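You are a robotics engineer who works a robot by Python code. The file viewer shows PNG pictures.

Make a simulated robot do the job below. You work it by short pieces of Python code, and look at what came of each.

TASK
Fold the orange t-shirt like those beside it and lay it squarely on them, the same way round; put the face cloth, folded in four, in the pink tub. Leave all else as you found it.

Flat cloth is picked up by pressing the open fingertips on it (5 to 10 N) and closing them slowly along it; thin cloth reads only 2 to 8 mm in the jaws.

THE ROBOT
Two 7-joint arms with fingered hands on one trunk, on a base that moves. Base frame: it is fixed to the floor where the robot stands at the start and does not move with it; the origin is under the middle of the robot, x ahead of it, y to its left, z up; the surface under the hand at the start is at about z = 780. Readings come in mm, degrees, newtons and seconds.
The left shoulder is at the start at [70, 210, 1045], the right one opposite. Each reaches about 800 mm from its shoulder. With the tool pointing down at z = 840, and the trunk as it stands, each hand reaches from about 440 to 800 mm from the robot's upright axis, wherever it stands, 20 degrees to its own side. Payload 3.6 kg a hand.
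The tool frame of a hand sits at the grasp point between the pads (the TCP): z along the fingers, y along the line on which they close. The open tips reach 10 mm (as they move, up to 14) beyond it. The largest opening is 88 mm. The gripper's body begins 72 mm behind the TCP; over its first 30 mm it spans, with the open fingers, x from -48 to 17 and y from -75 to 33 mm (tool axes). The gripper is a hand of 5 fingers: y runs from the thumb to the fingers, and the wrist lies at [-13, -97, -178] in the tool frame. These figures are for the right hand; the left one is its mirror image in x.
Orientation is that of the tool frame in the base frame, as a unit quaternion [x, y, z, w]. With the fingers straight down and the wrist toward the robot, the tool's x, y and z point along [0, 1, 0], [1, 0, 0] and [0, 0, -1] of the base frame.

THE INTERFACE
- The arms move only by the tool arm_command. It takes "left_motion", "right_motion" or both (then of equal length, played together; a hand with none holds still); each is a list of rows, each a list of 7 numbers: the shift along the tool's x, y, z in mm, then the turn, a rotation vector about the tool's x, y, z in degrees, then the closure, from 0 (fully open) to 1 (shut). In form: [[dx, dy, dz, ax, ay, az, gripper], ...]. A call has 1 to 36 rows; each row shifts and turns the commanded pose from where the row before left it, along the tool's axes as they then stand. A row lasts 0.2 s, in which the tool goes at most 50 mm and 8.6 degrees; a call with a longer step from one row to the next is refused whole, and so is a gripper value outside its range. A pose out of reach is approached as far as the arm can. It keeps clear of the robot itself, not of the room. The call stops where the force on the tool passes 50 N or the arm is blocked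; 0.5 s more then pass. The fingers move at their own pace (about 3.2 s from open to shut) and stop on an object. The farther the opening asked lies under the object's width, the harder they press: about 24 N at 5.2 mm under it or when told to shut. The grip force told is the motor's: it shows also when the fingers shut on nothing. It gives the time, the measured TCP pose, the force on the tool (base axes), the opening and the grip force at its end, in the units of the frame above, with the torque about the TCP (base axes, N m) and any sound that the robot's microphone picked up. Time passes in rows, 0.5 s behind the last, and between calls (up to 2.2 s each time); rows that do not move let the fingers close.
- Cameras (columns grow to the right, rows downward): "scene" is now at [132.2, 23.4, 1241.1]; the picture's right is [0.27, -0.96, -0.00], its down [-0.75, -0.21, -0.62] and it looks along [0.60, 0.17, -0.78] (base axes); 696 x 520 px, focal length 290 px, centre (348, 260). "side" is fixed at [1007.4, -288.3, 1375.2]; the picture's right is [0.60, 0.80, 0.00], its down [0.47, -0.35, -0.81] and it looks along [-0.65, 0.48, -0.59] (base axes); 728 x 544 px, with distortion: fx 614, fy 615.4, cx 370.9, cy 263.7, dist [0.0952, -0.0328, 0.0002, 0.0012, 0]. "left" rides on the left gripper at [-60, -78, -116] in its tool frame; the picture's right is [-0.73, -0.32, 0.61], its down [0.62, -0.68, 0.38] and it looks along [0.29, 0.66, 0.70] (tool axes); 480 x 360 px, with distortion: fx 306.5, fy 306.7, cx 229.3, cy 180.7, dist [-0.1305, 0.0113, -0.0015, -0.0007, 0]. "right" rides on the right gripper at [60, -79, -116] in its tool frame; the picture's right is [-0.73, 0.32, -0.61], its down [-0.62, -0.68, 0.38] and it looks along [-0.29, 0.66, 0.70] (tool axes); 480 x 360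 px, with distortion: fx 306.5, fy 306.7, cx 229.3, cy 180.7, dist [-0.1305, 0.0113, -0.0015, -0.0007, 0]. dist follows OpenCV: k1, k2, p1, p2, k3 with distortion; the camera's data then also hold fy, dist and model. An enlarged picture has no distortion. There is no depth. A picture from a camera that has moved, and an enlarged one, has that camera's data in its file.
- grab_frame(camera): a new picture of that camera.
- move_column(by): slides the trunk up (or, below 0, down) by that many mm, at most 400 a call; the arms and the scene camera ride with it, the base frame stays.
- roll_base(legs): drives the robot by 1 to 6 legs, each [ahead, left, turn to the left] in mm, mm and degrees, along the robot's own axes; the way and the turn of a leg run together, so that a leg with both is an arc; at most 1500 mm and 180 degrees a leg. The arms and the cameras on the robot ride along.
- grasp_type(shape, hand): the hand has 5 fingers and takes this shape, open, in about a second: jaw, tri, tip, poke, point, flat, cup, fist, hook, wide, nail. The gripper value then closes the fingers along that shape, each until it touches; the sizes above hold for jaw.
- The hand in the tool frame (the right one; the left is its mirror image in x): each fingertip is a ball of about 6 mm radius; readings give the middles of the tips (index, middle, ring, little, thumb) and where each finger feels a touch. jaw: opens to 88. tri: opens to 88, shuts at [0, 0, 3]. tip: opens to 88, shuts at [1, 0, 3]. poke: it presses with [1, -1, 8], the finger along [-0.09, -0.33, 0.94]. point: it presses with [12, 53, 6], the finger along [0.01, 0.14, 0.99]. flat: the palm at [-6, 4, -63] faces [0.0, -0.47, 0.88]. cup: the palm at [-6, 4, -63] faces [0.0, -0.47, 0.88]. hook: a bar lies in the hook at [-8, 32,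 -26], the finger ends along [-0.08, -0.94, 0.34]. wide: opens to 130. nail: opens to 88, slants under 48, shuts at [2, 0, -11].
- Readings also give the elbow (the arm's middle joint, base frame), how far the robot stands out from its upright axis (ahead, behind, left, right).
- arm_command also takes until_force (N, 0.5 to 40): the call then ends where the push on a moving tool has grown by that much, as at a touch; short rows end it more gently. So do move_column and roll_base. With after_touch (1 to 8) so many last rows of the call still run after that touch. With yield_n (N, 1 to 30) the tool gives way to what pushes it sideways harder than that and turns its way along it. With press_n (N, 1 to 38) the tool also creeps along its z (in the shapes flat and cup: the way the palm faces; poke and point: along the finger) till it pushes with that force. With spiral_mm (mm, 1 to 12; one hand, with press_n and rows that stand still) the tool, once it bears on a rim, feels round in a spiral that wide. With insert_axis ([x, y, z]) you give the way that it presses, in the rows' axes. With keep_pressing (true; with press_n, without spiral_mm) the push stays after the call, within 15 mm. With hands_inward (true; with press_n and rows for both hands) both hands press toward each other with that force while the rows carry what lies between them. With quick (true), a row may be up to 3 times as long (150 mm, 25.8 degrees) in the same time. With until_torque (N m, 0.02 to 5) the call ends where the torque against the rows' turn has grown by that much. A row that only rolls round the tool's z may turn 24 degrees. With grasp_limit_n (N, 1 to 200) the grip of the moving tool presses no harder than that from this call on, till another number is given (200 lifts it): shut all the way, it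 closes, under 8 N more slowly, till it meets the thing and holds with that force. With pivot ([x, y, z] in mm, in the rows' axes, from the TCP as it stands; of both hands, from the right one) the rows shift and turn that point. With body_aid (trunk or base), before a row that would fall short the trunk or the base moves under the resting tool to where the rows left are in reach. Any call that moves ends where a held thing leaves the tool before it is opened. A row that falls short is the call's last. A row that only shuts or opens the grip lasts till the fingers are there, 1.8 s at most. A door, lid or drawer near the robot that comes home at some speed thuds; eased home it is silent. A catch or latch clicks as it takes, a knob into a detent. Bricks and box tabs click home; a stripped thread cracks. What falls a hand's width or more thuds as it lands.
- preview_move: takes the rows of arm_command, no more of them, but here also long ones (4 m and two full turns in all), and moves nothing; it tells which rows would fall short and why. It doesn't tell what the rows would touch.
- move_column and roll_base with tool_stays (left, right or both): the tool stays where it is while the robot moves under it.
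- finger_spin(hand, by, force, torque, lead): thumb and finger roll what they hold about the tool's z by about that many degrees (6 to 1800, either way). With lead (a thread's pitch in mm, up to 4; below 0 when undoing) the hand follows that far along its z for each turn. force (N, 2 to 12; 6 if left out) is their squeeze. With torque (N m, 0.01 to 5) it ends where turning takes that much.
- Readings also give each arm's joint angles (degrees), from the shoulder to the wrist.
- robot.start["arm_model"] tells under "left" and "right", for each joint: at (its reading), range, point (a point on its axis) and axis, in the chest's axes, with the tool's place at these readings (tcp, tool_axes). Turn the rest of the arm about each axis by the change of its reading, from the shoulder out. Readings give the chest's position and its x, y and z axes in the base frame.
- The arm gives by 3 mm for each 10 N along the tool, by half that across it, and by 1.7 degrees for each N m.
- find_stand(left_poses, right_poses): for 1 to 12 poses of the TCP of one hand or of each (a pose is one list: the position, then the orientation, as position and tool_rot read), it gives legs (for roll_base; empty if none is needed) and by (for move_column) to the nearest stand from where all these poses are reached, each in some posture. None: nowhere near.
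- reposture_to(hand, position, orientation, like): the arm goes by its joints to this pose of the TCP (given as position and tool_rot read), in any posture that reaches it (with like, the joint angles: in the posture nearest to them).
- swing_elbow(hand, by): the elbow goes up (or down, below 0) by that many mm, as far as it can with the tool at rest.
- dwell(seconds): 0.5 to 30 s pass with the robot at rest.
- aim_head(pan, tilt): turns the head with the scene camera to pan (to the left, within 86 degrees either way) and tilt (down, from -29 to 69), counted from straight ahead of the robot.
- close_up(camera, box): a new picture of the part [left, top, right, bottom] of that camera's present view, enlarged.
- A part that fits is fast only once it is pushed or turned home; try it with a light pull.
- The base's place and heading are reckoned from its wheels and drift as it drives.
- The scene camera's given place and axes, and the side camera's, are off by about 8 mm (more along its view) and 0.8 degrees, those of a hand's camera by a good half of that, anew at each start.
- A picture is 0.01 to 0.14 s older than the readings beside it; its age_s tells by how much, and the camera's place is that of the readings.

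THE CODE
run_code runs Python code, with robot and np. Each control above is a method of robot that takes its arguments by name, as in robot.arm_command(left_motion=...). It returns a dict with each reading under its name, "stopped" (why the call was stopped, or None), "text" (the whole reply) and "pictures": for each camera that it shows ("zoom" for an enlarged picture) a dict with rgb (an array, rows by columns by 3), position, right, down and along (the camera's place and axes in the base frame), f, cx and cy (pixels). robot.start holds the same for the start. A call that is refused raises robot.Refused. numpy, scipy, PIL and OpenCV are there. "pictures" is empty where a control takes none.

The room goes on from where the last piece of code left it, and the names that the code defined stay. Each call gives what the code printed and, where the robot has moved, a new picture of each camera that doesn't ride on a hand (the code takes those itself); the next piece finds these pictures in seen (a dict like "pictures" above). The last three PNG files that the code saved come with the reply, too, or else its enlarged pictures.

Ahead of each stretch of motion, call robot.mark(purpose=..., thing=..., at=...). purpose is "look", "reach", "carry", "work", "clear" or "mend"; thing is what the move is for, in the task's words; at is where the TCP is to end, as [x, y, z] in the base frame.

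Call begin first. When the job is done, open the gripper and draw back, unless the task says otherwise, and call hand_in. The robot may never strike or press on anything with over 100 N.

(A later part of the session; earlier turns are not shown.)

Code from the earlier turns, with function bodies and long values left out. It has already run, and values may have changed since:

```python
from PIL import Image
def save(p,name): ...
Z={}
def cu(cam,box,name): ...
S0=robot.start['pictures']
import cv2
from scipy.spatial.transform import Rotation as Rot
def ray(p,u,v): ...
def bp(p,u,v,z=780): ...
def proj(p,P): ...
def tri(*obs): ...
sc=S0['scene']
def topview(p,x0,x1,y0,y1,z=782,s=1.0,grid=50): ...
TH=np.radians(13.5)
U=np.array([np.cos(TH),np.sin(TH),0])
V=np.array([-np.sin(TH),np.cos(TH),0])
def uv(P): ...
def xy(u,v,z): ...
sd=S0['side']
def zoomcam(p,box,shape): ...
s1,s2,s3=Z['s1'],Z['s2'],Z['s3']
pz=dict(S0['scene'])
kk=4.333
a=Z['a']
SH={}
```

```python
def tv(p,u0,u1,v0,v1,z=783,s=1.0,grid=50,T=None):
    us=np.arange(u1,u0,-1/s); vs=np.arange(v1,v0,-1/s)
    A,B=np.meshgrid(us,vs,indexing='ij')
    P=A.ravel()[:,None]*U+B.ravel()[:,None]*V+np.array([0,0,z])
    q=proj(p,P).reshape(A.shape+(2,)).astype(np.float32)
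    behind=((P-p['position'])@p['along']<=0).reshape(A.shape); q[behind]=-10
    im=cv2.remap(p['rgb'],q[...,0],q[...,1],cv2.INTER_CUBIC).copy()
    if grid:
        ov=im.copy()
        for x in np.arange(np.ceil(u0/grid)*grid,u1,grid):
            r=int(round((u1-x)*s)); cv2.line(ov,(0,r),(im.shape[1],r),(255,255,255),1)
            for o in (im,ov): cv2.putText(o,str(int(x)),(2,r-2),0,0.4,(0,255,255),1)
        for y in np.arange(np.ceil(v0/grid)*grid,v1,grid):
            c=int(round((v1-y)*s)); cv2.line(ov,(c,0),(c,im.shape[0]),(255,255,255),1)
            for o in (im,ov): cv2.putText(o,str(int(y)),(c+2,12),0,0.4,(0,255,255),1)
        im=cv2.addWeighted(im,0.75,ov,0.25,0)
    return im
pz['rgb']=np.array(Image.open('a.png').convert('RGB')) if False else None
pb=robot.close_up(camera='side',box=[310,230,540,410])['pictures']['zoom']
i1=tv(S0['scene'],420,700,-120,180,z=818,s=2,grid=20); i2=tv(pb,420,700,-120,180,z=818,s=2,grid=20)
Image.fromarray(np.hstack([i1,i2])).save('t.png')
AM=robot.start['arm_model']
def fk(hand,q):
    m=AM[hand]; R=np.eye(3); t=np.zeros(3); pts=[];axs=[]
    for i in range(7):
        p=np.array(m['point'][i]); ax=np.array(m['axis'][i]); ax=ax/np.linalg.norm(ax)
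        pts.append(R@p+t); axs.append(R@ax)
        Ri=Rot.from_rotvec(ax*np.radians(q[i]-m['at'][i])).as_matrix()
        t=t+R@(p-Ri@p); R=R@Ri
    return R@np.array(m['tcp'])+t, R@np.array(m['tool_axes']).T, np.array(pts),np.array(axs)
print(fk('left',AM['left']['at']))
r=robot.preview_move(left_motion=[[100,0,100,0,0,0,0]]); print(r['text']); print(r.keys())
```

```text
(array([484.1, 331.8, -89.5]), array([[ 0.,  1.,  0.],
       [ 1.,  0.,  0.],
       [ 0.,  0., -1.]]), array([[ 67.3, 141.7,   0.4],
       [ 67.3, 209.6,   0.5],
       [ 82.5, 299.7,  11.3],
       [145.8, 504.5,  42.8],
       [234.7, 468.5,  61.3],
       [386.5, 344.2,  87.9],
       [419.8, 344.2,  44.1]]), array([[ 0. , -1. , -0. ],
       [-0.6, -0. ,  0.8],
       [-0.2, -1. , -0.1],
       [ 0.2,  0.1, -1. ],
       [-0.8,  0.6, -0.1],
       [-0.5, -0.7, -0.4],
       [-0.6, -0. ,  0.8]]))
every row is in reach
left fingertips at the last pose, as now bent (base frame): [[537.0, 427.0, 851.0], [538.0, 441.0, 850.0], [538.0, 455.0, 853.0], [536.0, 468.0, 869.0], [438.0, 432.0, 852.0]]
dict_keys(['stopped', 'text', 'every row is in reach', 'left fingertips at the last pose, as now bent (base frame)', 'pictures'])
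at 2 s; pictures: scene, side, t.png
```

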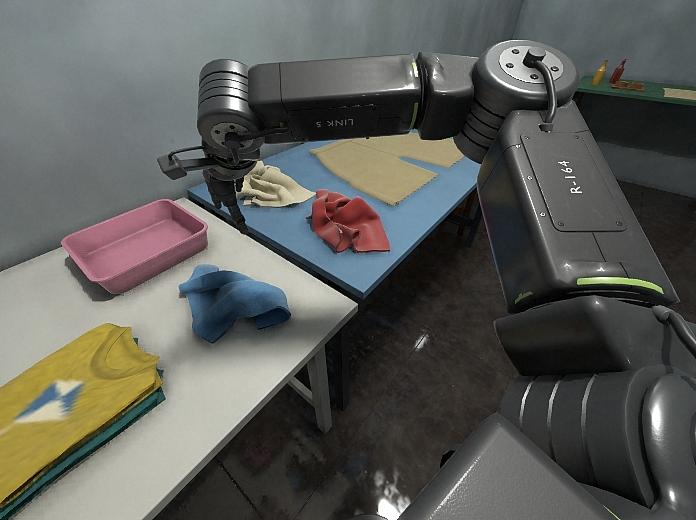

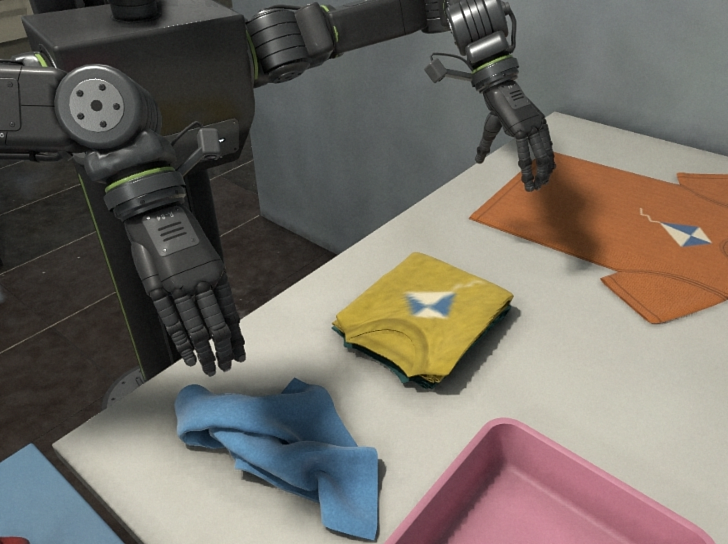

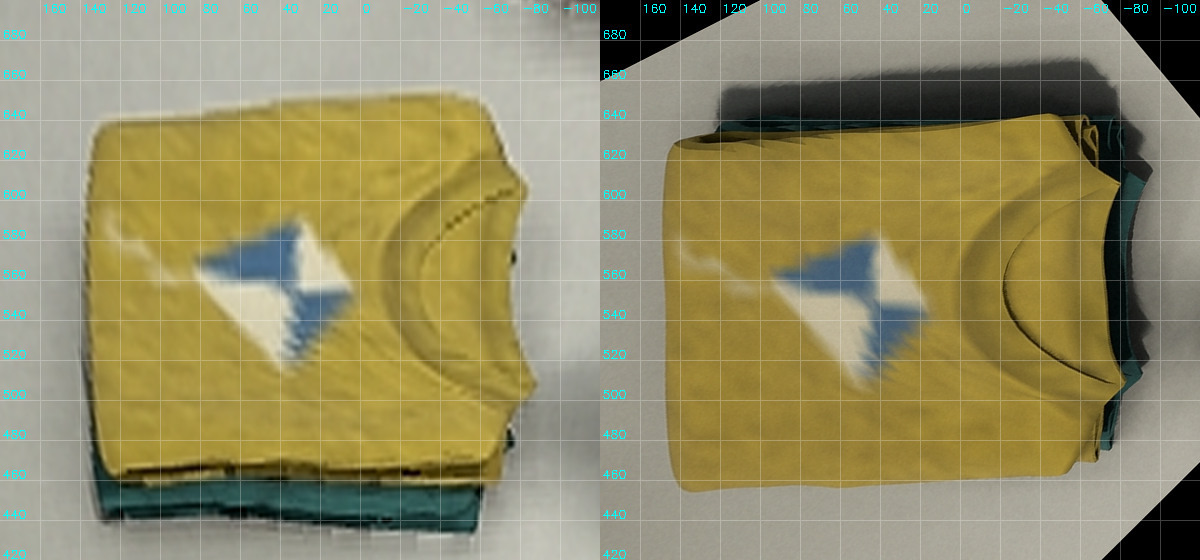

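```python
from scipy.optimize import least_squares
R0=np.array([[0,1,0],[1,0,0],[0,0,-1]],float).T
def Rz(d): return Rot.from_euler('z',d,degrees=True).as_matrix()
def ori(yaw,pitch=0,roll=0):
    # yaw from table's u axis; pitch>0: fingers point toward tool +y (away from wrist); roll about tool y
    return Rz(13.5+yaw)@R0@Rot.from_euler('x',-pitch,degrees=True).as_matrix()@Rot.from_euler('y',roll,degrees=True).as_matrix()
def rv(ax,a):
    K=np.array([[0,-ax[2],ax[1]],[ax[2],0,-ax[0]],[-ax[1],ax[0],0]]); return np.eye(3)+np.sin(a)*K+(1-np.cos(a))*K@K
PRE={h:(np.array(AM[h]['point']),np.array([np.array(x)/np.linalg.norm(x) for x in AM[h]['axis']]),np.array(AM[h]['at']),np.array(AM[h]['range']),np.array(AM[h]['tcp']),np.array(AM[h]['tool_axes']).T) for h in AM}
def fk(hand,q):
    P,A,at,rg,tcp,TA=PRE[hand]; R=np.eye(3); t=np.zeros(3); pts=np.zeros((7,3));axs=np.zeros((7,3))
    for i in range(7):
        pts[i]=R@P[i]+t; axs[i]=R@A[i]
        Ri=rv(A[i],np.radians(q[i]-at[i])); t=t+R@(P[i]-Ri@P[i]); R=R@Ri
    return R@tcp+t,R@TA,pts,axs
def ik(hand,p,R,q0,it=60,null=0.15):
    rg=PRE[hand][3]; q=np.array(q0,float); mid=rg.mean(1); half=(rg[:,1]-rg[:,0])/2
    for k in range(it):
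        pp,RR,pts,axs=fk(hand,q)
        e=np.r_[(p-pp)/300,Rot.from_matrix(R@RR.T).as_rotvec()]
        J=np.vstack([np.cross(axs,pp-pts).T/300,axs.T])
        x=(q-mid)/half
        Ji=J.T@np.linalg.inv(J@J.T+1e-3*np.eye(6))
        dq=Ji@e
        if k<it-10: dq=dq+(np.eye(7)-Ji@J)@(-null*x**7*2)
        m=np.abs(dq).max()
        if m>0.3: dq*=0.3/m
        q=np.clip(q+np.degrees(dq),rg[:,0]+1,rg[:,1]-1)
    pp,RR,pts,axs=fk(hand,q)
    err=np.linalg.norm(p-pp)+np.degrees(np.linalg.norm(Rot.from_matrix(R@RR.T).as_rotvec()))
    return q,err,pts,np.minimum(q-rg[:,0],rg[:,1]-q)
def test(stand,hand,poses,q0=None,verbose=True):
    ub,vb,hd,zc=stand; Rb=Rz(13.5+hd); c=xy(ub,vb,zc); q=PRE[hand][2] if q0 is None else q0; out=[]
    for ps in poses:
        p=Rb.T@(xy(*ps[:3])-c); R=Rb.T@ori(*ps[3:])
        q,err,pts,mg=ik(hand,p,R,q)
        el=uv(Rb@pts[3]+c); out.append((err,mg.min(),el))
        if verbose: print(hand,ps,'err %.1f'%err,'q',np.round(q),'margin %.0f j%d'%(mg.min(),mg.argmin()+1),'elbow',np.round(el))
    return out
L1=[(850,410,792,-86),(850,410,1000,-86),(830,480,1150,-50),(780,580,1150,0),(620,580,950,0),(460,580,795,0)]
R1=[(460,385,792,0),(460,385,1000,0),(560,280,1150,36),(780,185,1150,86),(620,185,950,86),(460,185,795,86)]
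for st in [(150,280,0,1250),(150,280,-15,1250),(100,330,-15,1300)]:
    print(st); test(st,'left',L1); test(st,'right',R1)
```

```text
(150, 280, 0, 1250)
left (850, 410, 792, -86) err 105.7 q [  63.    2.  -80.    3.  123.  -67. -103.] margin 1 j4 elbow [ 495.  474. 1118.]
left (850, 410, 1000, -86) err 38.5 q [ 83.   3. -78.   3. 117. -80. -91.] margin 1 j4 elbow [ 523.  477. 1217.]
left (830, 480, 1150, -50) err 1201.7 q [ 169.  -15.   16.    3.  163.  -80. -171.] margin 1 j1 elbow [ 246.  419. 1549.]
left (780, 580, 1150, 0) err 1304.8 q [  89.  126.   84.    3.  163.  -80. -171.] margin 1 j4 elbow [  14.  721. 1258.]
left (620, 580, 950, 0) err 739.7 q [ 169.  146.  107.    3.  160.  -80. -171.] margin 1 j1 elbow [175. 638. 984.]
left (460, 580, 795, 0) err 513.7 q [ 169.  146.  118.    3.  153.  -80. -171.] margin 1 j1 elbow [180. 640. 984.]
right (460, 385, 792, 0) err 0.3 q [  75.  -18. -136.   98. -142.   80.  -38.] margin 1 j6 elbow [ 487.  183. 1155.]
right (460, 385, 1000, 0) err 0.0 q [ 121.  -19. -118.  121. -109.   71.  -35.] margin 4 j2 elbow [ 466.  192. 1385.]
right (560, 280, 1150, 36) err 0.0 q [ 120.   33. -104.  127. -103.   58. -113.] margin 17 j4 elbow [ 457.  -73. 1381.]
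right (780, 185, 1150, 86) err 165.9 q [  94.    5.  -62.   10.  -70.   80. -171.] margin 1 j6 elbow [ 523.   66. 1286.]
right (620, 185, 950, 86) err 1168.6 q [ 169.   -7.    7.    3.   -2.   80. -168.] margin 1 j1 elbow [ 246.  105. 1555.]
right (460, 185, 795, 86) err 1239.2 q [ 169.   -9.    4.    3.   -4.   80. -171.] margin 1 j1 elbow [ 246.  116. 1553.]
(150, 280, -15, 1250)
left (850, 410, 792, -86) err 55.1 q [  61.   19.  -75.    4.  124.  -68. -105.] margin 2 j4 elbow [ 546.  466. 1114.]
left (850, 410, 1000, -86) err 1324.8 q [ 169.  -19.   11.    3.  163.  -80. -171.] margin 1 j1 elbow [ 271.  367. 1543.]
left (830, 480, 1150, -50) err 923.2 q [ 169.   75.  -23.    3.  110.  -80. -171.] margin 1 j1 elbow [ 336.  750. 1346.]
left (780, 580, 1150, 0) err 662.3 q [ 110.   13.   62.   21.  163.  -77. -133.] margin 1 j5 elbow [ 555.  488. 1363.]
left (620, 580, 950, 0) err 0.0 q [109.  -5. 133. 129. 141.  65.  50.] margin 14 j3 elbow [ 556.  385. 1331.]
left (460, 580, 795, 0) err 0.0 q [155.  92. 127. 127. 149.  52. -55.] margin 15 j5 elbow [ 350.  760. 1213.]
right (460, 385, 792, 0) err 0.7 q [  65.  -22. -130.   89. -151.   80.  -57.] margin 1 j2 elbow [ 429.  127. 1116.]
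right (460, 385, 1000, 0) err 20.4 q [ 111.  -22. -111.  113. -115.   77.  -50.] margin 1 j2 elbow [ 448.  127. 1338.]
right (560, 280, 1150, 36) err 0.0 q [ 117.   15. -101.  115.  -99.   53. -123.] margin 28 j6 elbow [ 410.  -63. 1383.]
right (780, 185, 1150, 86) err 142.5 q [  92.   -8.  -66.   20.  -69.   78. -171.] margin 1 j7 elbow [ 468.   47. 1271.]
right (620, 185, 950, 86) err 90.4 q [  64.   19.  -73.   80.  -89.   67. -171.] margin 1 j7 elbow [ 405.  -83. 1128.]
right (460, 185, 795, 86) err 0.0 q [  86.   16. -145.  104. -143.    2. -151.] margin 2 j3 elbow [ 431.  -82. 1209.]
(100, 330, -15, 1300)
left (850, 410, 792, -86) err 128.4 q [  58.   13.  -76.    3.  128.  -63. -104.] margin 1 j4 elbow [ 485.  488. 1147.]
left (850, 410, 1000, -86) err 49.4 q [ 78.  15. -74.   3. 116. -77. -92.] margin 1 j4 elbow [ 521.  490. 1244.]
left (830, 480, 1150, -50) err 1228.2 q [ 169.    1.   20.    3.  163.  -80. -171.] margin 1 j1 elbow [ 253.  523. 1607.]
left (780, 580, 1150, 0) err 1125.3 q [ 142.  146.  101.    3.  163.  -80. -171.] margin 1 j2 elbow [ 100.  700. 1085.]
left (620, 580, 950, 0) err 679.5 q [ 169.  146.  114.    3.  157.  -80. -171.] margin 1 j1 elbow [ 220.  670. 1034.]
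left (460, 580, 795, 0) err 444.0 q [ 169.  146.  127.    3.  153.  -80. -171.] margin 1 j1 elbow [ 226.  671. 1035.]
right (460, 385, 792, 0) err 0.0 q [  61.  -14. -131.   81. -158.   69.  -63.] margin 6 j5 elbow [ 373.  135. 1141.]
right (460, 385, 1000, 0) err 0.0 q [ 103.  -16. -121.  111. -127.   71.  -53.] margin 7 j2 elbow [ 412.  143. 1352.]
right (560, 280, 1150, 36) err 0.0 q [ 108.   21. -105.  109. -103.   48. -134.] margin 33 j6 elbow [ 363.  -45. 1385.]
right (780, 185, 1150, 86) err 176.4 q [  89.  -10.  -69.    4.  -64.   80. -171.] margin 1 j6 elbow [ 419.  107. 1304.]
right (620, 185, 950, 86) err 129.4 q [  63.    8.  -66.   47.  -87.   72. -171.] margin 1 j7 elbow [ 375.   18. 1171.]
right (460, 185, 795, 86) err 117.4 q [  46.   29.  -85.   79.  -90.   46. -171.] margin 1 j7 elbow [ 277.  -62. 1105.]
at 2 s; pictures: none, as the robot has not moved
```

```python
from scipy.spatial.transform import Slerp
ST=dict(r=robot.dwell) if False else None
state=dict(robot.start); 
def upd(r):
    for k,v in r.items():
        if k not in('pictures',): state[k]=v
    return r
state['left_position']=[489.1,333.4,952.2]; state['right_position']=[568.2,-151.6,980.0]
def cur(h): return np.array(state[h+'_position'],float),Rot.from_quat(state[h+'_tool_rot']).as_matrix()
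def rel(p0,Ra,p1,Rb,g): return list(Ra.T@(p1-p0))+list(np.degrees(Rot.from_matrix(Ra.T@Rb).as_rotvec()))+[g]
def torobot(stand,ps):
    ub,vb,hd,zc=stand; Rb=Rz(13.5+hd); c=xy(ub,vb,zc)
    cp=np.array(state['chest position'],float); Rc=Rz(state['robot x, y, heading'][2])
    return cp+Rc@Rb.T@(xy(*ps[:3])-c), Rc@Rb.T@ori(*ps[3:])
def pv(Ls=None,Rs=None,show=True):
    kw={}
    for h,seq in(('left',Ls),('right',Rs)):
        if seq is None: continue
        p,R=cur(h); rows=[]
        for st,ps in seq:
            p1,R1=torobot(st,ps); rows.append([float(x) for x in rel(p,R,p1,R1,0)]); p,R=p1,R1
        kw[h+'_motion']=rows
    t=robot.preview_move(**kw)['text']
    t='\n'.join(l for l in t.split('\n') if 'fingertips' not in l)
    if show: print(t)
    return t
for y in (60,100,140):
    d_=ray(sd,213,185); print('col edge',sd['position']+d_*(y-sd['position'][1])/d_[1])
for y in (-60,-100,-140):
    d_=ray(sd,110,260); print('col edge2',sd['position']+d_*(y-sd['position'][1])/d_[1])
for z in (150,250,350): print('base front',bp(sc,320,447,z),bp(sc,435,500,z))
A=(170,450,-25,1130);B=(170,450,-25,1400);C=(150,280,0,1400);D=(150,280,0,1250)
pv([(A,(820,410,850,-86)),(A,(820,410,792,-86)),(B,(820,410,1150,-86)),(C,(780,560,1150,0)),(D,(620,560,950,0)),(D,(460,560,795,0))],
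   [(A,(470,385,850,4)),(A,(470,385,792,4)),(B,(470,385,1150,4)),(C,(780,210,1150,80)),(D,(620,210,950,80)),(D,(460,210,795,80))])
```

```text
col edge [ 78.2  60.  849.5]
col edge [-28.6 100.  789.2]
col edge [-135.3  140.   728.8]
col edge2 [-374.7  -60.   478.4]
col edge2 [-132.5 -100.   635.6]
col edge2 [ 109.6 -140.   792.7]
base front [211.4 138.5 150. ] [ 180.2 -224.9  150. ]
base front [204.2 128.  250. ] [ 175.8 -202.1  250. ]
base front [196.9 117.4 350. ] [ 171.4 -179.4  350. ]
right hand would fall short: row 4, 5, 6 (row 4: joint 7 at its end (1 is at the shoulder); short by 127.0 mm and 18.0 degrees; another posture of the arm reaches the last pose; with body_aid the robot looks for a place from which the rows are in reach)
at 2 s; pictures: scene, side
```

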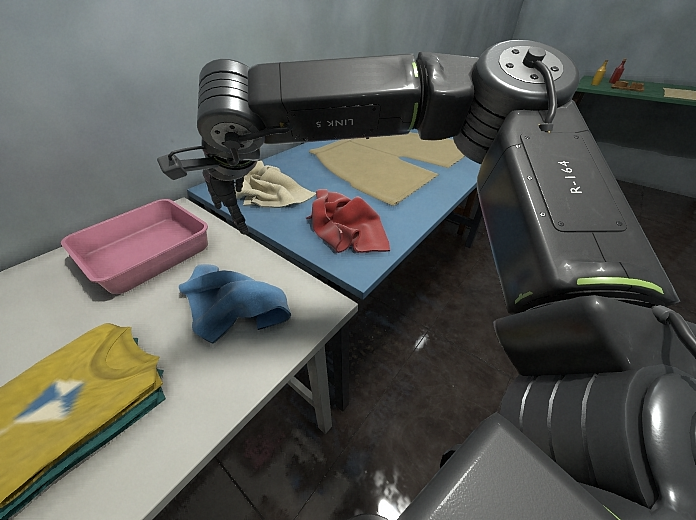

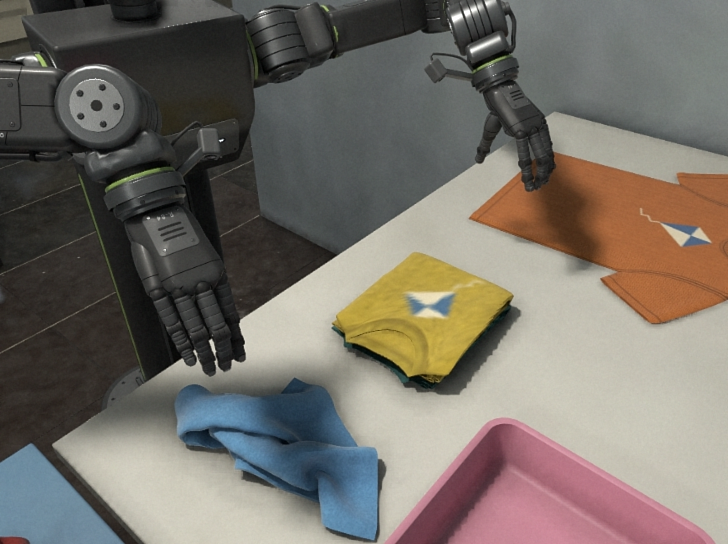

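```python
def rvv(ax,a):
    a=np.asarray(a)[...,None,None]; K=np.array([[0,-ax[2],ax[1]],[ax[2],0,-ax[0]],[-ax[1],ax[0],0]])
    return np.eye(3)+np.sin(a)*K+(1-np.cos(a))*(K@K)
def ang(ax,p,q):
    p=p-(p@ax)[...,None]*ax; q=q-(q@ax)[...,None]*ax
    return np.arctan2(np.cross(p,q)@ax,(p*q).sum(-1))
def dec(R,a,b,c):
    k=(R@c)@a; A_=a@c-(a@b)*(b@c); B_=a@np.cross(b,c); C_=k-(a@b)*(b@c)
    ph=np.arctan2(B_,A_); d=np.arccos(np.clip(C_/np.hypot(A_,B_),-1,1)); out=[]
    for be in (ph+d,ph-d):
        Rb=rvv(b,be); al=ang(a,Rb@c,R@c); ga=-ang(c,np.swapaxes(Rb,-1,-2)@a,np.swapaxes(R,-1,-2)@a)
        out.append(np.stack([al,be,ga],-1))
    return out
PSI=np.radians(np.arange(0,360,5.))
def wrap(x): return (x+180)%360-180
def allik(hand,p,R):
    P,A,at,rg,tcp,TA=PRE[hand]; S=P[1]; W=p+R@TA.T@(P[5]-tcp); D=np.linalg.norm(W-S)
    q4s=np.arange(2,144.1,0.25); w=(rvv(A[3],np.radians(q4s-at[3]))@(P[5]-P[3]))+P[3]-S; n=np.linalg.norm(w,axis=1)
    i0=n.argmax()
    if D>n[i0] or D<n[-1]: return None
    i=i0+np.abs(n[i0:]-D).argmin(); q4=q4s[i]; w0=w[i]/n[i]; e=(W-S)/D
    ax=np.cross(w0,e); Ra=rv(ax/np.linalg.norm(ax),np.arccos(np.clip(w0@e,-1,1)))
    Rs=rvv(e,PSI)@Ra; E=S+Rs@(P[3]-S)
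    Rw=np.swapaxes(Rs@rv(A[3],np.radians(q4-at[3])),-1,-2)@(R@TA.T)
    Q=[];EE=[]
    for s in dec(Rs,*A[:3]):
        for t in dec(Rw,*A[4:]):
            q=np.c_[np.degrees(s)+at[:3],np.full(len(PSI),q4),np.degrees(t)+at[4:]]
            q=wrap(q-rg.mean(1))+rg.mean(1); Q.append(q);EE.append(E)
    Q=np.vstack(Q);EE=np.vstack(EE); mg=np.minimum(Q-rg[:,0],rg[:,1]-Q).min(1)
    ok=(mg>0)&(Q[:,2]<0)
    return Q[ok],EE[ok],mg[ok],W
def chestd(Pts):
    d=np.abs(Pts-np.array([0,0,-20]))-np.array([125,140,130]); return np.linalg.norm(np.maximum(d,0),axis=-1)
def ev(stand,hand,ps,branch=None,wall=790):
    ub,vb,hd,zc=stand; Rb=Rz(13.5+hd); c=xy(ub,vb,zc)
    s=allik(hand,Rb.T@(xy(*ps[:3])-c),Rb.T@ori(*ps[3:]))
    if s is None or len(s[0])==0: return -1,None,None
    Q,E,mg,W=s
    cl=np.min([chestd(E+(W-E)*t) for t in(0,.33,.66,1)],axis=0)
    Ew=E@Rb.T+c; ok=(cl>65)&(Ew@V<wall)&(Ew[:,2]>900)
    if branch: ok&=(np.sign(Q[:,5])==branch)
    if not ok.any(): return -1,None,None
    i=np.where(ok,mg,-9).argmax(); return mg[i],np.round(Q[i]),np.round(uv(Ew[i]))
import itertools,time
t0=time.time()
for yl,yr in((-86,-86),(-70,-66),(-60,-50)):
    res=[]
    for st in itertools.product((130,170,210),(300,380,460,540),(-45,-30,-15,0),(1100,1150,1200,1250,1300)):
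        m1=ev(st,'left',(815,410,790,yl))
        if m1[0]<0: continue
        m2=ev(st,'right',(478,385,790,yr))
        if m2[0]<0: continue
        res.append((min(m1[0],m2[0]),st,m1,m2))
    res.sort(key=lambda x:-x[0]); print(yl,yr,len(res))
    for x in res[:5]: print('  ',round(x[0]),x[1],x[2][1:],x[3][1:])
print(time.time()-t0)
```

```text
-86 -86 27
   10 (210, 460, 0, 1100) (array([ 78.,   3., -97.,  40., -58.,  55., 117.]), array([ 578.,  656., 1036.])) (array([ 114.,  -13., -134.,  126.,  -74.,   69.,   24.]), array([ 554.,  337., 1204.]))
   10 (210, 540, -15, 1100) (array([  84.,   18., -108.,   57.,  -54.,   42.,  131.]), array([ 635.,  712., 1063.])) (array([ 117.,  -13., -137.,  128.,  -83.,   67.,   14.]), array([ 505.,  335., 1218.]))
   9 (170, 540, -15, 1100) (array([  83.,    8., -114.,   34.,  -37.,   50.,  115.]), array([ 587.,  661., 1054.])) (array([ 117.,  -11., -138.,  120.,  -82.,   68.,    5.]), array([ 466.,  324., 1215.]))
   8 (210, 460, 0, 1150) (array([ 72.,  -3., -91.,  26., -61.,  56., 108.]), array([ 566.,  623., 1054.])) (array([ 104.,  -14., -139.,  121.,  -81.,   69.,   27.]), array([ 566.,  343., 1203.]))
   7 (210, 540, -15, 1150) (array([ 75.,  15., -99.,  49., -62.,  43., 127.]), array([ 625.,  701., 1067.])) (array([ 105.,  -12., -140.,  122.,  -92.,   72.,   17.]), array([ 524.,  321., 1204.]))
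-70 -66 47
   10 (170, 460, 0, 1100) (array([ 76.,  -3., -90.,  27., -68.,  52., 128.]), array([ 534.,  624., 1030.])) (array([ 117.,  -13., -137.,  127.,  -86.,   68.,   10.]), array([ 508.,  339., 1217.]))
   9 (210, 540, -15, 1100) (array([  81.,   22., -100.,   67.,   96.,  -38.,  -14.]), array([ 633.,  736., 1048.])) (array([ 117.,  -14., -138.,  134.,  -99.,   69.,   10.]), array([ 505.,  337., 1217.]))
   8 (210, 460, 0, 1100) (array([ 75.,   9., -90.,  55.,  99., -47., -33.]), array([ 575.,  692., 1023.])) (array([ 114.,  -15., -134.,  132.,  -87.,   72.,   19.]), array([ 551.,  346., 1203.]))
   8 (170, 540, -15, 1100) (array([ 79.,  16., -97.,  50., 106., -42., -30.]), array([ 591.,  703., 1041.])) (array([ 117.,  -11., -139.,  128.,  -98.,   69.,    1.]), array([ 465.,  322., 1219.]))
   7 (210, 540, -45, 1300) (array([ 44.,  53., -83.,  68.,  87., -16., -17.]), array([ 670.,  696., 1153.])) (array([ -16.,  -16.,  -45.,   86.,  122.,   72., -107.]), array([ 139.,  459., 1016.]))
-60 -50 82
   14 (210, 540, -30, 1300) (array([ 49.,  31., -80.,  56.,  69., -24.,  -4.]), array([ 623.,  696., 1121.])) (array([-21.,  -8., -38., 100., -51., -67.,  62.]), array([ 118.,  416., 1010.]))
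   13 (210, 540, -45, 1300) (array([ 39.,  53., -77.,  72.,  54., -19.,  20.]), array([ 664.,  704., 1145.])) (array([ -16.,  -10.,  -47.,   92.,  131.,   66., -122.]), array([ 116.,  439., 1007.]))
   11 (170, 540, -45, 1300) (array([ 38.,  48., -68.,  60.,  76., -21., -10.]), array([ 619.,  685., 1131.])) (array([ -6., -11., -52.,  83., -44., -70.,  64.]), array([ 119.,  409., 1003.]))
   11 (170, 540, -30, 1300) (array([ 46.,  21., -60.,  36.,  78., -31., -33.]), array([ 571.,  653., 1108.])) (array([-13.,  -9., -39.,  93., -48., -70.,  64.]), array([ 119.,  405., 1003.]))
   11 (210, 540, -45, 1250) (array([ 48.,  60., -84.,  83.,  51., -22.,  29.]), array([ 678.,  722., 1132.])) (array([ -20.,  -12.,  -46.,  101.,  130.,   70., -131.]), array([114., 461., 965.]))
1.5139198303222656
at 2 s; pictures: none, as the robot has not moved
```

```python
def op1(A,yl,yr,B=None,C=(120,250,0,1400),D=(120,250,0,1200),ul=815):
    B=(A[0],A[1],A[2],1400)
    L=[(A,(ul,410,880,yl)),(A,(ul,410,790,yl)),(B,(ul,410,1150,yl)),(C,(760,540,1150,yl+86)),(D,(620,540,950,yl+86)),(D,(460,540,795,yl+86))]
    R=[(A,(478,385,880,yr)),(A,(478,385,790,yr)),(B,(478,385,1150,yr)),(C,(760,200,1150,yr+86)),(D,(620,200,950,yr+86)),(D,(460,200,795,yr+86))]
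    return L,R
for A in [(200,460,0,1100),(200,420,0,1100),(170,460,0,1100),(200,460,-10,1150),(190,500,-10,1120)]:
    for yl,yr in((-86,-86),(-75,-70)):
        print(A,yl,yr,end=' '); pv(*op1(A,yl,yr))
```

```text
(200, 460, 0, 1100) -86 -86 every row is in reach
(200, 460, 0, 1100) -75 -70 right hand would fall short: row 6 (row 6: joint 3, 5 at its end (1 is at the shoulder); short by 12.0 mm and 1.0 degrees; another posture of the arm reaches the last pose; with body_aid the robot looks for a place from which the rows are in reach)
(200, 420, 0, 1100) -86 -86 every row is in reach
(200, 420, 0, 1100) -75 -70 right hand would fall short: row 6 (row 6: joint 3, 5 at its end (1 is at the shoulder); short by 12.0 mm and 1.0 degrees; another posture of the arm reaches the last pose; with body_aid the robot looks for a place from which the rows are in reach)
(170, 460, 0, 1100) -86 -86 left hand would fall short: row 1, 2, 3 (row 1: the arm is stretched; short by 5.0 mm and 1.0 degrees; another posture of the arm reaches the last pose; with body_aid the robot looks for a place from which the rows are in reach)
(170, 460, 0, 1100) -75 -70 right hand would fall short: row 6 (row 6: joint 3, 5 at its end (1 is at the shoulder); short by 12.0 mm and 1.0 degrees; another posture of the arm reaches the last pose; with body_aid the robot looks for a place from which the rows are in reach)
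(200, 460, -10, 1150) -86 -86 every row is in reach
(200, 460, -10, 1150) -75 -70 right hand would fall short: row 6 (row 6: joint 3, 5 at its end (1 is at the shoulder); short by 12.0 mm and 1.0 degrees; another posture of the arm reaches the last pose; with body_aid the robot looks for a place from which the rows are in reach)
(190, 500, -10, 1120) -86 -86 every row is in reach
(190, 500, -10, 1120) -75 -70 right hand would fall short: row 6 (row 6: joint 3, 5 at its end (1 is at the shoulder); short by 12.0 mm and 1.0 degrees; another posture of the arm reaches the last pose; with body_aid the robot looks for a place from which the rows are in reach)
at 2 s; pictures: scene, side
```

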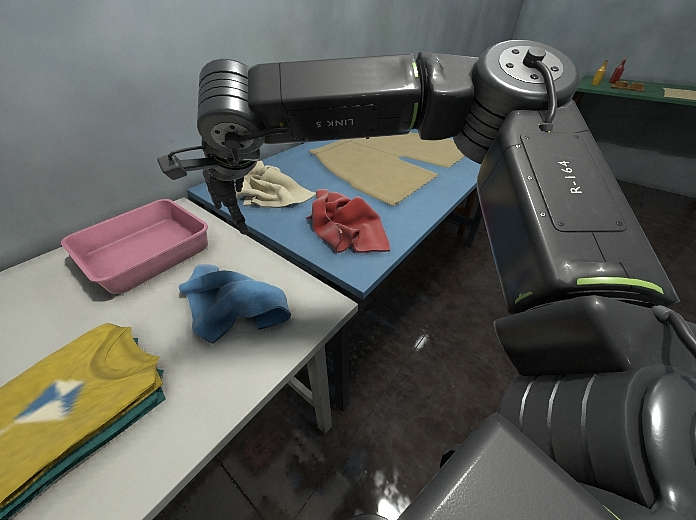

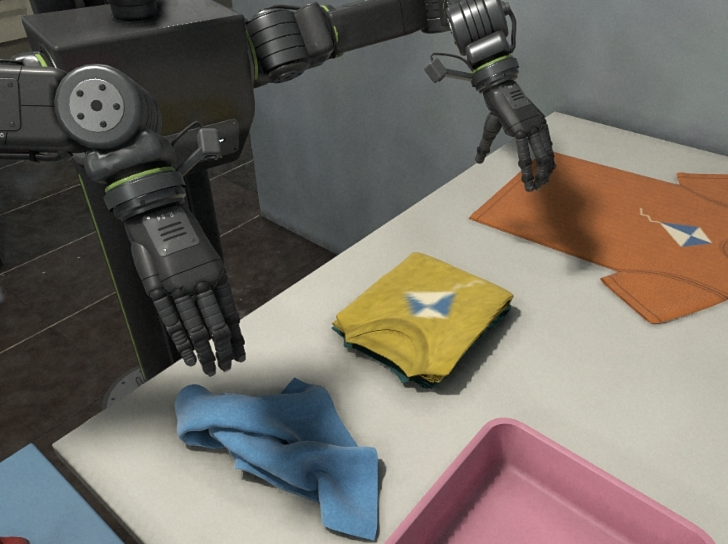

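```python
for zc in (1045,1075,1100):
  for ub in (190,205):
    A=(ub,420,0,zc); print(A,end=' ')
    pv([(A,(815,410,900,-86)),(A,(815,410,785,-86))],[(A,(478,385,900,-86)),(A,(478,385,785,-86))])
A=(200,420,0,1100)
for zc in (1200,1280):
  for C in ((70,250,0,zc),(90,200,0,zc)):
    B=(200,420,0,zc); print(C,end=' ')
    L=[(A,(815,410,790,-86)),(B,(815,410,zc-310,-86)),(B,(830,520,1080,-50)),(B,(760,600,1150,-10)),(C,(780,540,1150,0)),(C,(620,540,950,0)),(C,(460,540,795,0)),(C,(460,540,880,0)),(C,(780,500,790,0)),(C,(640,500,950,0)),(C,(480,500,800,0))]
    R=[(A,(478,385,790,-86)),(B,(478,385,zc-310,-86)),(B,(560,320,1080,-50)),(B,(700,270,1150,-10)),(C,(780,200,1150,0)),(C,(620,200,950,0)),(C,(460,200,795,0)),(C,(460,200,880,0)),(C,(710,200,790,0)),(C,(640,200,870,0)),(C,(570,200,800,0))]
    pv(L,R)
print('ops 3,4')
for C in ((70,250,0,1280),(90,200,0,1280),(90,150,0,1280),(90,150,0,1200)):
  for y in (90,60):
    print(C,y,end=' ')
    far=[(620,190,790),(620,-45,830),(620,350,790),(620,150,1020),(620,-50,850)]; near=[(480,)+f[1:] for f in far]
    pv([(C,f+(-y,)) for f in far],[(C,f+(y,)) for f in near])
    print('   swapped',end=' ');pv([(C,f+(-y,)) for f in near],[(C,f+(y,)) for f in far])
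```

```text
(190, 420, 0, 1045) every row is in reach
(205, 420, 0, 1045) every row is in reach
(190, 420, 0, 1075) every row is in reach
(205, 420, 0, 1075) every row is in reach
(190, 420, 0, 1100) every row is in reach
(205, 420, 0, 1100) every row is in reach
(70, 250, 0, 1200) every row is in reach
(90, 200, 0, 1200) every row is in reach
(70, 250, 0, 1280) left hand would fall short: row 9 (row 9: the arm is stretched; short by 32.0 mm and 0.0 degrees; another posture of the arm reaches the last pose; with body_aid the robot looks for a place from which the rows are in reach)
(90, 200, 0, 1280) left hand would fall short: row 9 (row 9: the arm is stretched; short by 20.0 mm and 0.0 degrees; another posture of the arm reaches the last pose; with body_aid the robot looks for a place from which the rows are in reach)
ops 3,4
(70, 250, 0, 1280) 90 left hand would fall short: row 1, 2, 3, 5 (row 1: the arm is stretched; short by 9.0 mm and 1.0 degrees; no clear posture reaches the last pose from here; it does with the base 71.0 mm ahead and -71.0 to the left and the trunk moved by -150.0; with body_aid the robot looks for a place from which the rows are in reach)
right hand would fall short: row 2, 3, 4, 5 (row 2: joint 3, 5 at its end (1 is at the shoulder); short by 192.0 mm and 1.0 degrees; another posture of the arm reaches the last pose; with body_aid the robot looks for a place from which the rows are in reach)
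   swapped left hand would fall short: row 2, 5 (row 2: the arm would meet the robot's body; short by 48.0 mm and 0.0 degrees; the last pose is in reach with the trunk moved by -150.0 mm; with body_aid the robot looks for a place from which the rows are in reach)
right hand would fall short: row 1, 2, 3, 4, 5 (row 1: joint 7 at its end (1 is at the shoulder); short by 191.0 mm and 40.0 degrees; another posture of the arm reaches the last pose; with body_aid the robot looks for a place from which the rows are in reach)
(70, 250, 0, 1280) 60 left hand would fall short: row 2, 3, 5 (row 2: the arm is stretched; short by 142.0 mm and 0.0 degrees; no clear posture reaches the last pose from here; it does with the base 100.0 mm ahead and 0.0 to the left and the trunk moved by -150.0; with body_aid the robot looks for a place from which the rows are in reach)
right hand would fall short: row 2, 5 (row 2: joint 3, 5 at its end (1 is at the shoulder); short by 24.0 mm and 0.0 degrees; another posture of the arm reaches the last pose; with body_aid the robot looks for a place from which the rows are in reach)
   swapped left hand would fall short: row 2, 5 (row 2: the arm would meet the robot's body; short by 28.0 mm and 0.0 degrees; the last pose is in reach with the trunk moved by -100.0 mm; with body_aid the robot looks for a place from which the rows are in reach)
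right hand would fall short: row 3, 4, 5 (row 3: joint 3, 5 at its end (1 is at the shoulder); short by 51.0 mm and 1.0 degrees; another posture of the arm reaches the last pose; with body_aid the robot looks for a place from which the rows are in reach)
(90, 200, 0, 1280) 90 left hand would fall short: row 2, 3, 5 (row 2: the arm is stretched; short by 136.0 mm and 0.0 degrees; no clear posture reaches the last pose from here; it does with the base 71.0 mm ahead and -71.0 to the left; with body_aid the robot looks for a place from which the rows are in reach)
right hand would fall short: row 2, 3, 4, 5 (row 2: joint 3, 5 at its end (1 is at the shoulder); short by 141.0 mm and 1.0 degrees; another posture of the arm reaches the last pose; with body_aid the robot looks for a place from which the rows are in reach)
   swapped left hand would fall short: row 5 (row 5: the arm would meet the other arm; short by 141.0 mm and 0.0 degrees; another posture of the arm reaches the last pose; with body_aid the robot looks for a place from which the rows are in reach)
right hand would fall short: row 1, 2, 3, 4, 5 (row 1: joint 7 at its end (1 is at the shoulder); short by 173.0 mm and 35.0 degrees; another posture of the arm reaches the last pose; with body_aid the robot looks for a place from which the rows are in reach)
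(90, 200, 0, 1280) 60 left hand would fall short: row 2, 3, 5 (row 2: the arm would meet the robot's body; short by 63.0 mm and 0.0 degrees; the last pose is in reach with the trunk moved by -100.0 mm; with body_aid the robot looks for a place from which the rows are in reach)
right hand would fall short: row 5 (row 5: joint 3, 7 at its end (1 is at the shoulder); short by 20.0 mm and 0.0 degrees; another posture of the arm reaches the last pose; with body_aid the robot looks for a place from which the rows are in reach)
   swapped right hand would fall short: row 3, 4, 5 (row 3: joint 3, 5 at its end (1 is at the shoulder); short by 76.0 mm and 1.0 degrees; another posture of the arm reaches the last pose; with body_aid the robot looks for a place from which the rows are in reach)
(90, 150, 0, 1280) 90 left hand would fall short: row 2, 3, 5 (row 2: the arm is stretched; short by 69.0 mm and 0.0 degrees; the last pose is in reach with the trunk moved by -100.0 mm; with body_aid the robot looks for a place from which the rows are in reach)
right hand would fall short: row 2, 3, 5 (row 2: joint 3, 5 at its end (1 is at the shoulder); short by 97.0 mm and 1.0 degrees; another posture of the arm reaches the last pose; with body_aid the robot looks for a place from which the rows are in reach)
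   swapped left hand would fall short: row 5 (row 5: the arm would meet the other arm; short by 119.0 mm and 0.0 degrees; another posture of the arm reaches the last pose; with body_aid the robot looks for a place from which the rows are in reach)
right hand would fall short: row 1, 2, 3, 4, 5 (row 1: joint 7 at its end (1 is at the shoulder); short by 166.0 mm and 32.0 degrees; another posture of the arm reaches the last pose; with body_aid the robot looks for a place from which the rows are in reach)
(90, 150, 0, 1280) 60 every row is in reach
   swapped right hand would fall short: row 3, 4, 5 (row 3: joint 3, 5 at its end (1 is at the shoulder); short by 125.0 mm and 1.0 degrees; another posture of the arm reaches the last pose; with body_aid the robot looks for a place from which the rows are in reach)
(90, 150, 0, 1200) 90 left hand would fall short: row 5 (row 5: the arm would meet the other arm; short by 42.0 mm and 0.0 degrees; another posture of the arm reaches the last pose; with body_aid the robot looks for a place from which the rows are in reach)
right hand would fall short: row 2, 3, 5 (row 2: joint 3, 5 at its end (1 is at the shoulder); short by 157.0 mm and 1.0 degrees; another posture of the arm reaches the last pose; with body_aid the robot looks for a place from which the rows are in reach)
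   swapped left hand would fall short: row 5 (row 5: the arm would meet the other arm; short by 101.0 mm and 0.0 degrees; another posture of the arm reaches the last pose; with body_aid the robot looks for a place from which the rows are in reach)
right hand would fall short: row 1, 2, 3, 4, 5 (row 1: joint 7 at its end (1 is at the shoulder); short by 143.0 mm and 33.0 degrees; another posture of the arm reaches the last pose; with body_aid the robot looks for a place from which the rows are in reach)
(90, 150, 0, 1200) 60 every row is in reach
   swapped right hand would fall short: row 2, 3, 5 (row 2: joint 3, 5 at its end (1 is at the shoulder); short by 85.0 mm and 1.0 degrees; another posture of the arm reaches the last pose; with body_aid the robot looks for a place from which the rows are in reach)
at 2 s; pictures: scene, side
```

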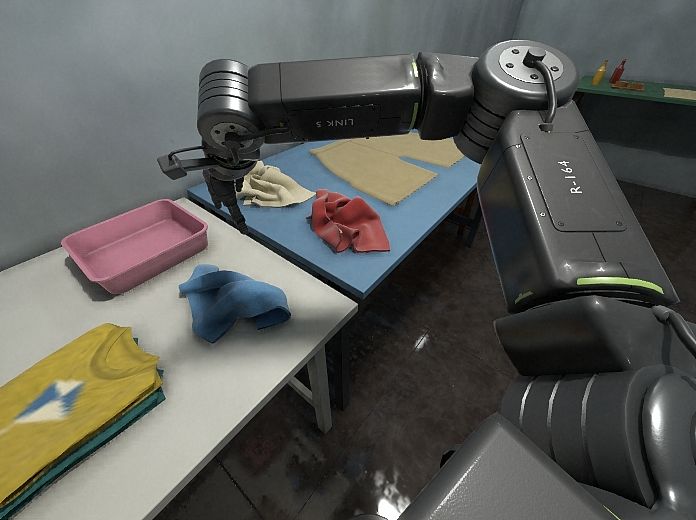

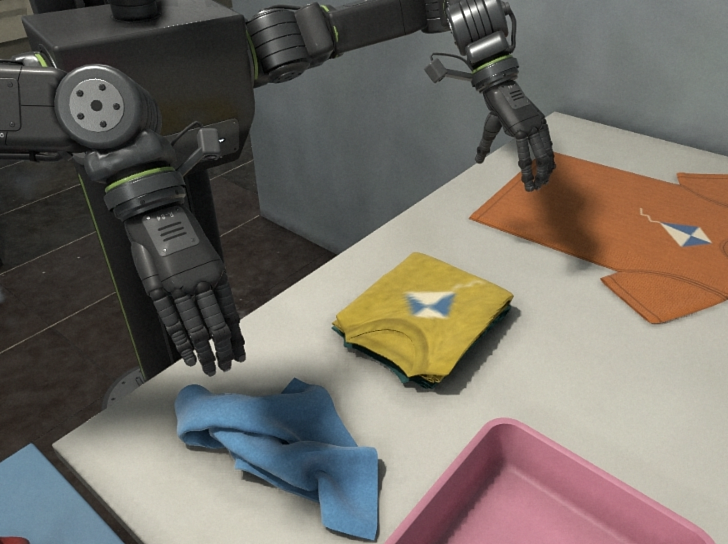

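```python
from scipy.interpolate import PchipInterpolator
G={'left':0.0,'right':0.0}
def P_(ps): return xy(*ps[:3]),ori(*ps[3:])
def mkrows(paths,step=40,astep=7.5,n=None,ease=True):
    # paths: hand -> list of (p,R,g); all of equal length; smooth path through them
    W={}
    for h,pl in paths.items():
        p,R=cur(h); W[h]=[(p,R,G[h])]+list(pl)
    m=len(next(iter(W.values())))
    seg=np.array([max(max(np.linalg.norm(w[i+1][0]-w[i][0])/step,np.degrees(Rot.from_matrix(w[i][1].T@w[i+1][1]).magnitude())/astep,0.05) for w in W.values()) for i in range(m-1)])
    T=np.r_[0,np.cumsum(seg)]; N=n or max(2,int(np.ceil(T[-1]*(1.15 if ease else 1))))
    while True:
        s=np.linspace(0,1,N+1)
        if ease: s=s-0.35*np.sin(2*np.pi*s)/(2*np.pi)
        ts=np.clip(s*T[-1],0,T[-1]); out={}; ok=True
        for h,w in W.items():
            Pp=PchipInterpolator(T,np.array([x[0] for x in w]))(ts); Rr=Slerp(T,Rot.from_matrix([x[1] for x in w]))(ts).as_matrix(); gg=np.interp(ts,T,[x[2] for x in w])
            rows=[[float(x) for x in rel(Pp[i],Rr[i],Pp[i+1],Rr[i+1],min(1,max(0,gg[i+1])))] for i in range(N)]
            a_=np.array(rows)
            if np.linalg.norm(a_[:,:3],axis=1).max()>49.5 or np.linalg.norm(a_[:,3:6],axis=1).max()>8.5: ok=False
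            out[h+'_motion']=rows
        if ok: return out
        N+=1
def brief(r=None):
    for h in('left','right'):
        p,R=cur(h); Rl=Rz(-13.5)@R
        print(h,'uvz',uv(p),'yaw %.1f tilt %.1f'%(np.degrees(np.arctan2(Rl[1,1],Rl[0,1])),np.degrees(np.arccos(np.clip(-Rl[2,2],-1,1)))),'F',np.array(state[h+'_contact_force']),'w',state[h+'_grip_width'],'gf',state[h+'_finger_force'],'q',np.round(state[h+'_joint angles']),'elb',np.round(uv(state[h+'_elbow'])))
    b=state['robot x, y, heading']; print('base',uv([b[0],b[1],0])[:2],'hd %.1f'%(b[2]-13.5),'chest z',state['chest position'][2],'t',state['time'],'stopped',state['stopped'])
    if r is not None:
        for l in r['text'].split('\n'):
            k=l.split(':')[0]
            if not(k in robot.start): print('  >',l)
def run(kw,check=True,**opt):
    N=len(next(iter(kw.values())))
    if check and N<=36:
        t=robot.preview_move(**kw)['text']
        if 'every row is in reach' not in t: print('PREVIEW:',t); raise RuntimeError('not in reach')
    k=int(np.ceil(N/36)); 
    for ix in np.array_split(np.arange(N),k):
        r=upd(robot.arm_command(**{h:[v[i] for i in ix] for h,v in kw.items()},**opt))
        for h,v in kw.items(): G[h[:-7]]=v[ix[-1]][6]
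        if r['stopped']: break
    brief(r); return r
def go(L=None,R=None,step=40,astep=7.5,n=None,ease=True,check=True,dry=False,**opt):
    paths={}
    for h,pl in(('left',L),('right',R)):
        if pl is not None: paths[h]=[P_(x[:-1])+(x[-1],) for x in pl]
    kw=mkrows(paths,step,astep,n,ease)
    if dry:
        print(len(next(iter(kw.values()))),'rows'); print('\n'.join(l for l in robot.preview_move(**{h:v[:36] for h,v in kw.items()})['text'].split('\n') if 'fingertips' not in l)); return kw
    return run(kw,check,**opt)
def roll_to(ub,vb,hd,**opt):
    b=state['robot x, y, heading']; d=xy(ub,vb,0)-np.array([b[0],b[1],0]); dth=13.5+hd-b[2]
    th=np.radians(dth); dl=Rz(-(b[2]+dth/2))@d
    if abs(th)>1e-3: dl=dl*(th/2)/np.sin(th/2)
    r=upd(robot.roll_base(legs=[[float(dl[0]),float(dl[1]),float(dth)]],**opt)); brief(r); return r
A=(195,420,0,1045)
robot.mark(purpose='reach',thing='orange t-shirt',at=[float(x) for x in xy(815,410,790)])
kw=mkrows({'left':[torobot(A,(805,410,890,-86))+(0.32,)],'right':[torobot(A,(485,385,890,-86))+(0.32,)]})
print(len(kw['left_motion']))
r=run(kw)
```

```text
14
left uvz [ 592.4 -151.5  889.6] yaw -99.3 tilt 0.2 F [0.1 0.4 0.1] w 59.1 gf 0.1 q [ 94.  14. -93.  55. 122. -65. -51.] elb [ 423.  162. 1065.]
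right uvz [ 275.4 -101.8  889.4] yaw -99.3 tilt 0.3 F [ 0.1 -0.3  0. ] w 62.9 gf 0.0 q [ 139.   -6. -118.  123.  -49.   81.    3.] elb [ 233. -214. 1266.]
base [-1.  -2.6] hd -13.4 chest z 1045.4 t 5.9 stopped None
  > left joints allow a turn about the tool's z of: [10.0, -140.0]
  > right joints allow a turn about the tool's z of: [180.0, -60.0]
at 6 s; pictures: scene, side
```

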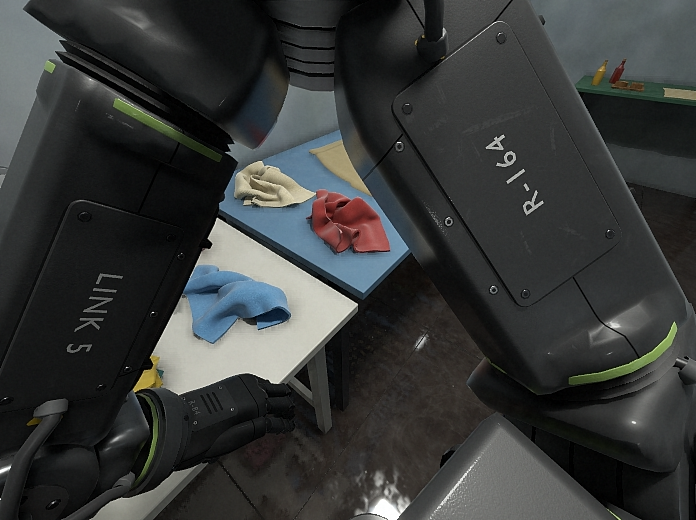

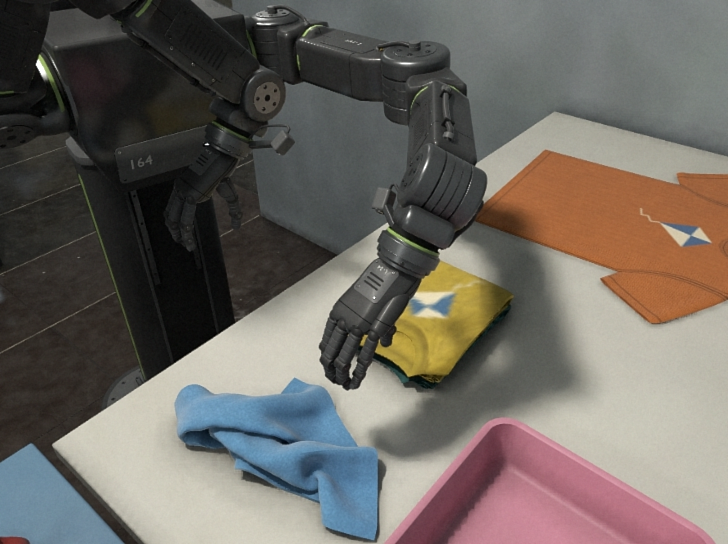

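```python
robot.mark(purpose='reach',thing='orange t-shirt',at=[float(x) for x in xy(815,410,790)])
r=roll_to(195,420,0)
r=upd(robot.aim_head(pan=0,tilt=55))
for c in('left','right'):
    p=robot.grab_frame(camera=c)['pictures'][c]; Z['h'+c]=p; save(p,c+'.png')
```

```text
left uvz [818.8 422.1 890.4] yaw -86.1 tilt 0.3 F [-0.2  0.5  0.2] w 59.1 gf 0.3 q [ 94.  14. -93.  55. 122. -65. -51.] elb [ 584.  689. 1066.]
right uvz [498.4 398.5 889.7] yaw -86.3 tilt 0.2 F [ 0.1  0.1 -0.2] w 62.9 gf 0.1 q [ 139.   -6. -118.  123.  -49.   81.    3.] elb [ 484.  280. 1267.]
base [210.1 434.3] hd -0.4 chest z 1045.4 t 8.8 stopped None
at 10 s; pictures: scene, side, left.png, right.png
```

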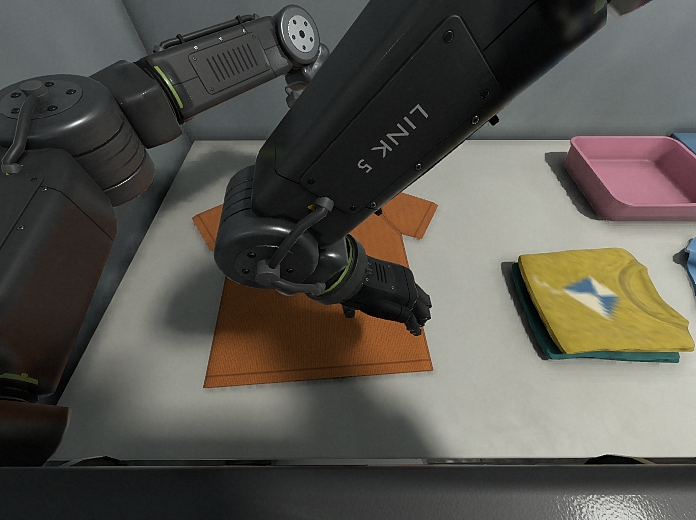

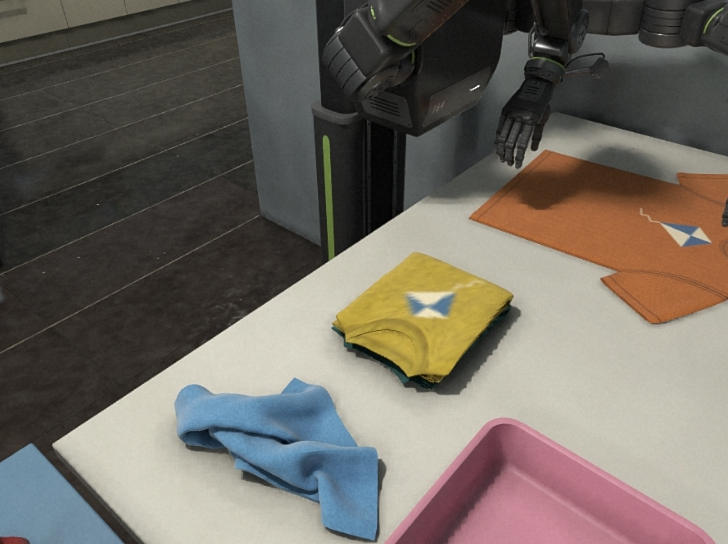

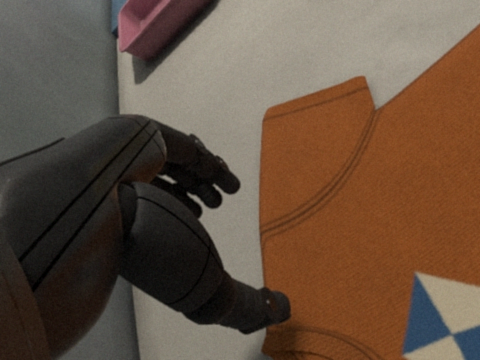

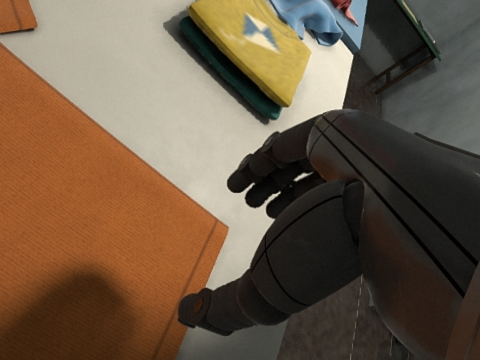

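```python
S2=dict(seen); s=S2['scene']
ims=[tv(s,380,920,200,800,z=783,s=1,grid=50),tv(Z['hleft'],380,920,200,800,z=783,s=1,grid=50),tv(Z['hright'],380,920,200,800,z=783,s=1,grid=50)]
Image.fromarray(np.hstack(ims)).save('t.png')
for z in (778,783,788):
  print('z',z)
  print(' scene',[uv(bp(s,*p,z))[:2] for p in [(203.5,387.5),(433,370),(402,234),(421,239),(437,205),(193,218)]])
  print(' left',[uv(bp(Z['hleft'],*p,z))[:2] for p in [(376,110),(363,76),(265,110),(261,236),(264,352),(416,271)]])
  print(' right',[uv(bp(Z['hright'],*p,z))[:2] for p in [(228,227),(33,29)]])
cu('scene',[340,270,460,390],'e')
```

```text
z 778
 scene [array([431.1, 648.1]), array([453.5, 305.6]), array([722.6, 322.3]), array([709.2, 285.3]), array([805.5, 235.3]), array([770. , 764.2])]
 left [array([711.7, 329.3]), array([698.3, 288.9]), array([793.9, 239. ]), array([855.8, 367.4]), array([890.8, 457.5]), array([761.5, 455.9])]
 right [array([450.7, 308.6]), array([707.4, 292.3])]
z 783
 scene [array([430.1, 645.8]), array([452.3, 307. ]), array([718.4, 323.6]), array([705.2, 287. ]), array([800.4, 237.5]), array([765.3, 760.6])]
 left [array([712.7, 333. ]), array([699.6, 293.5]), array([793.1, 244.7]), array([853.6, 370.2]), array([887.8, 458.4]), array([761.4, 456.8])]
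 right [array([452.9, 312.5]), array([704. , 296.4])]
z 788
 scene [array([429.1, 643.5]), array([451. , 308.4]), array([714.3, 324.8]), array([701.2, 288.6]), array([795.3, 239.7]), array([760.6, 757. ])]
 left [array([713.6, 336.6]), array([700.8, 298. ]), array([792.2, 250.3]), array([851.4, 373.1]), array([884.9, 459.3]), array([761.2, 457.7])]
 right [array([455.2, 316.3]), array([700.7, 300.6])]
at 10 s; pictures: t.png, e.png
```

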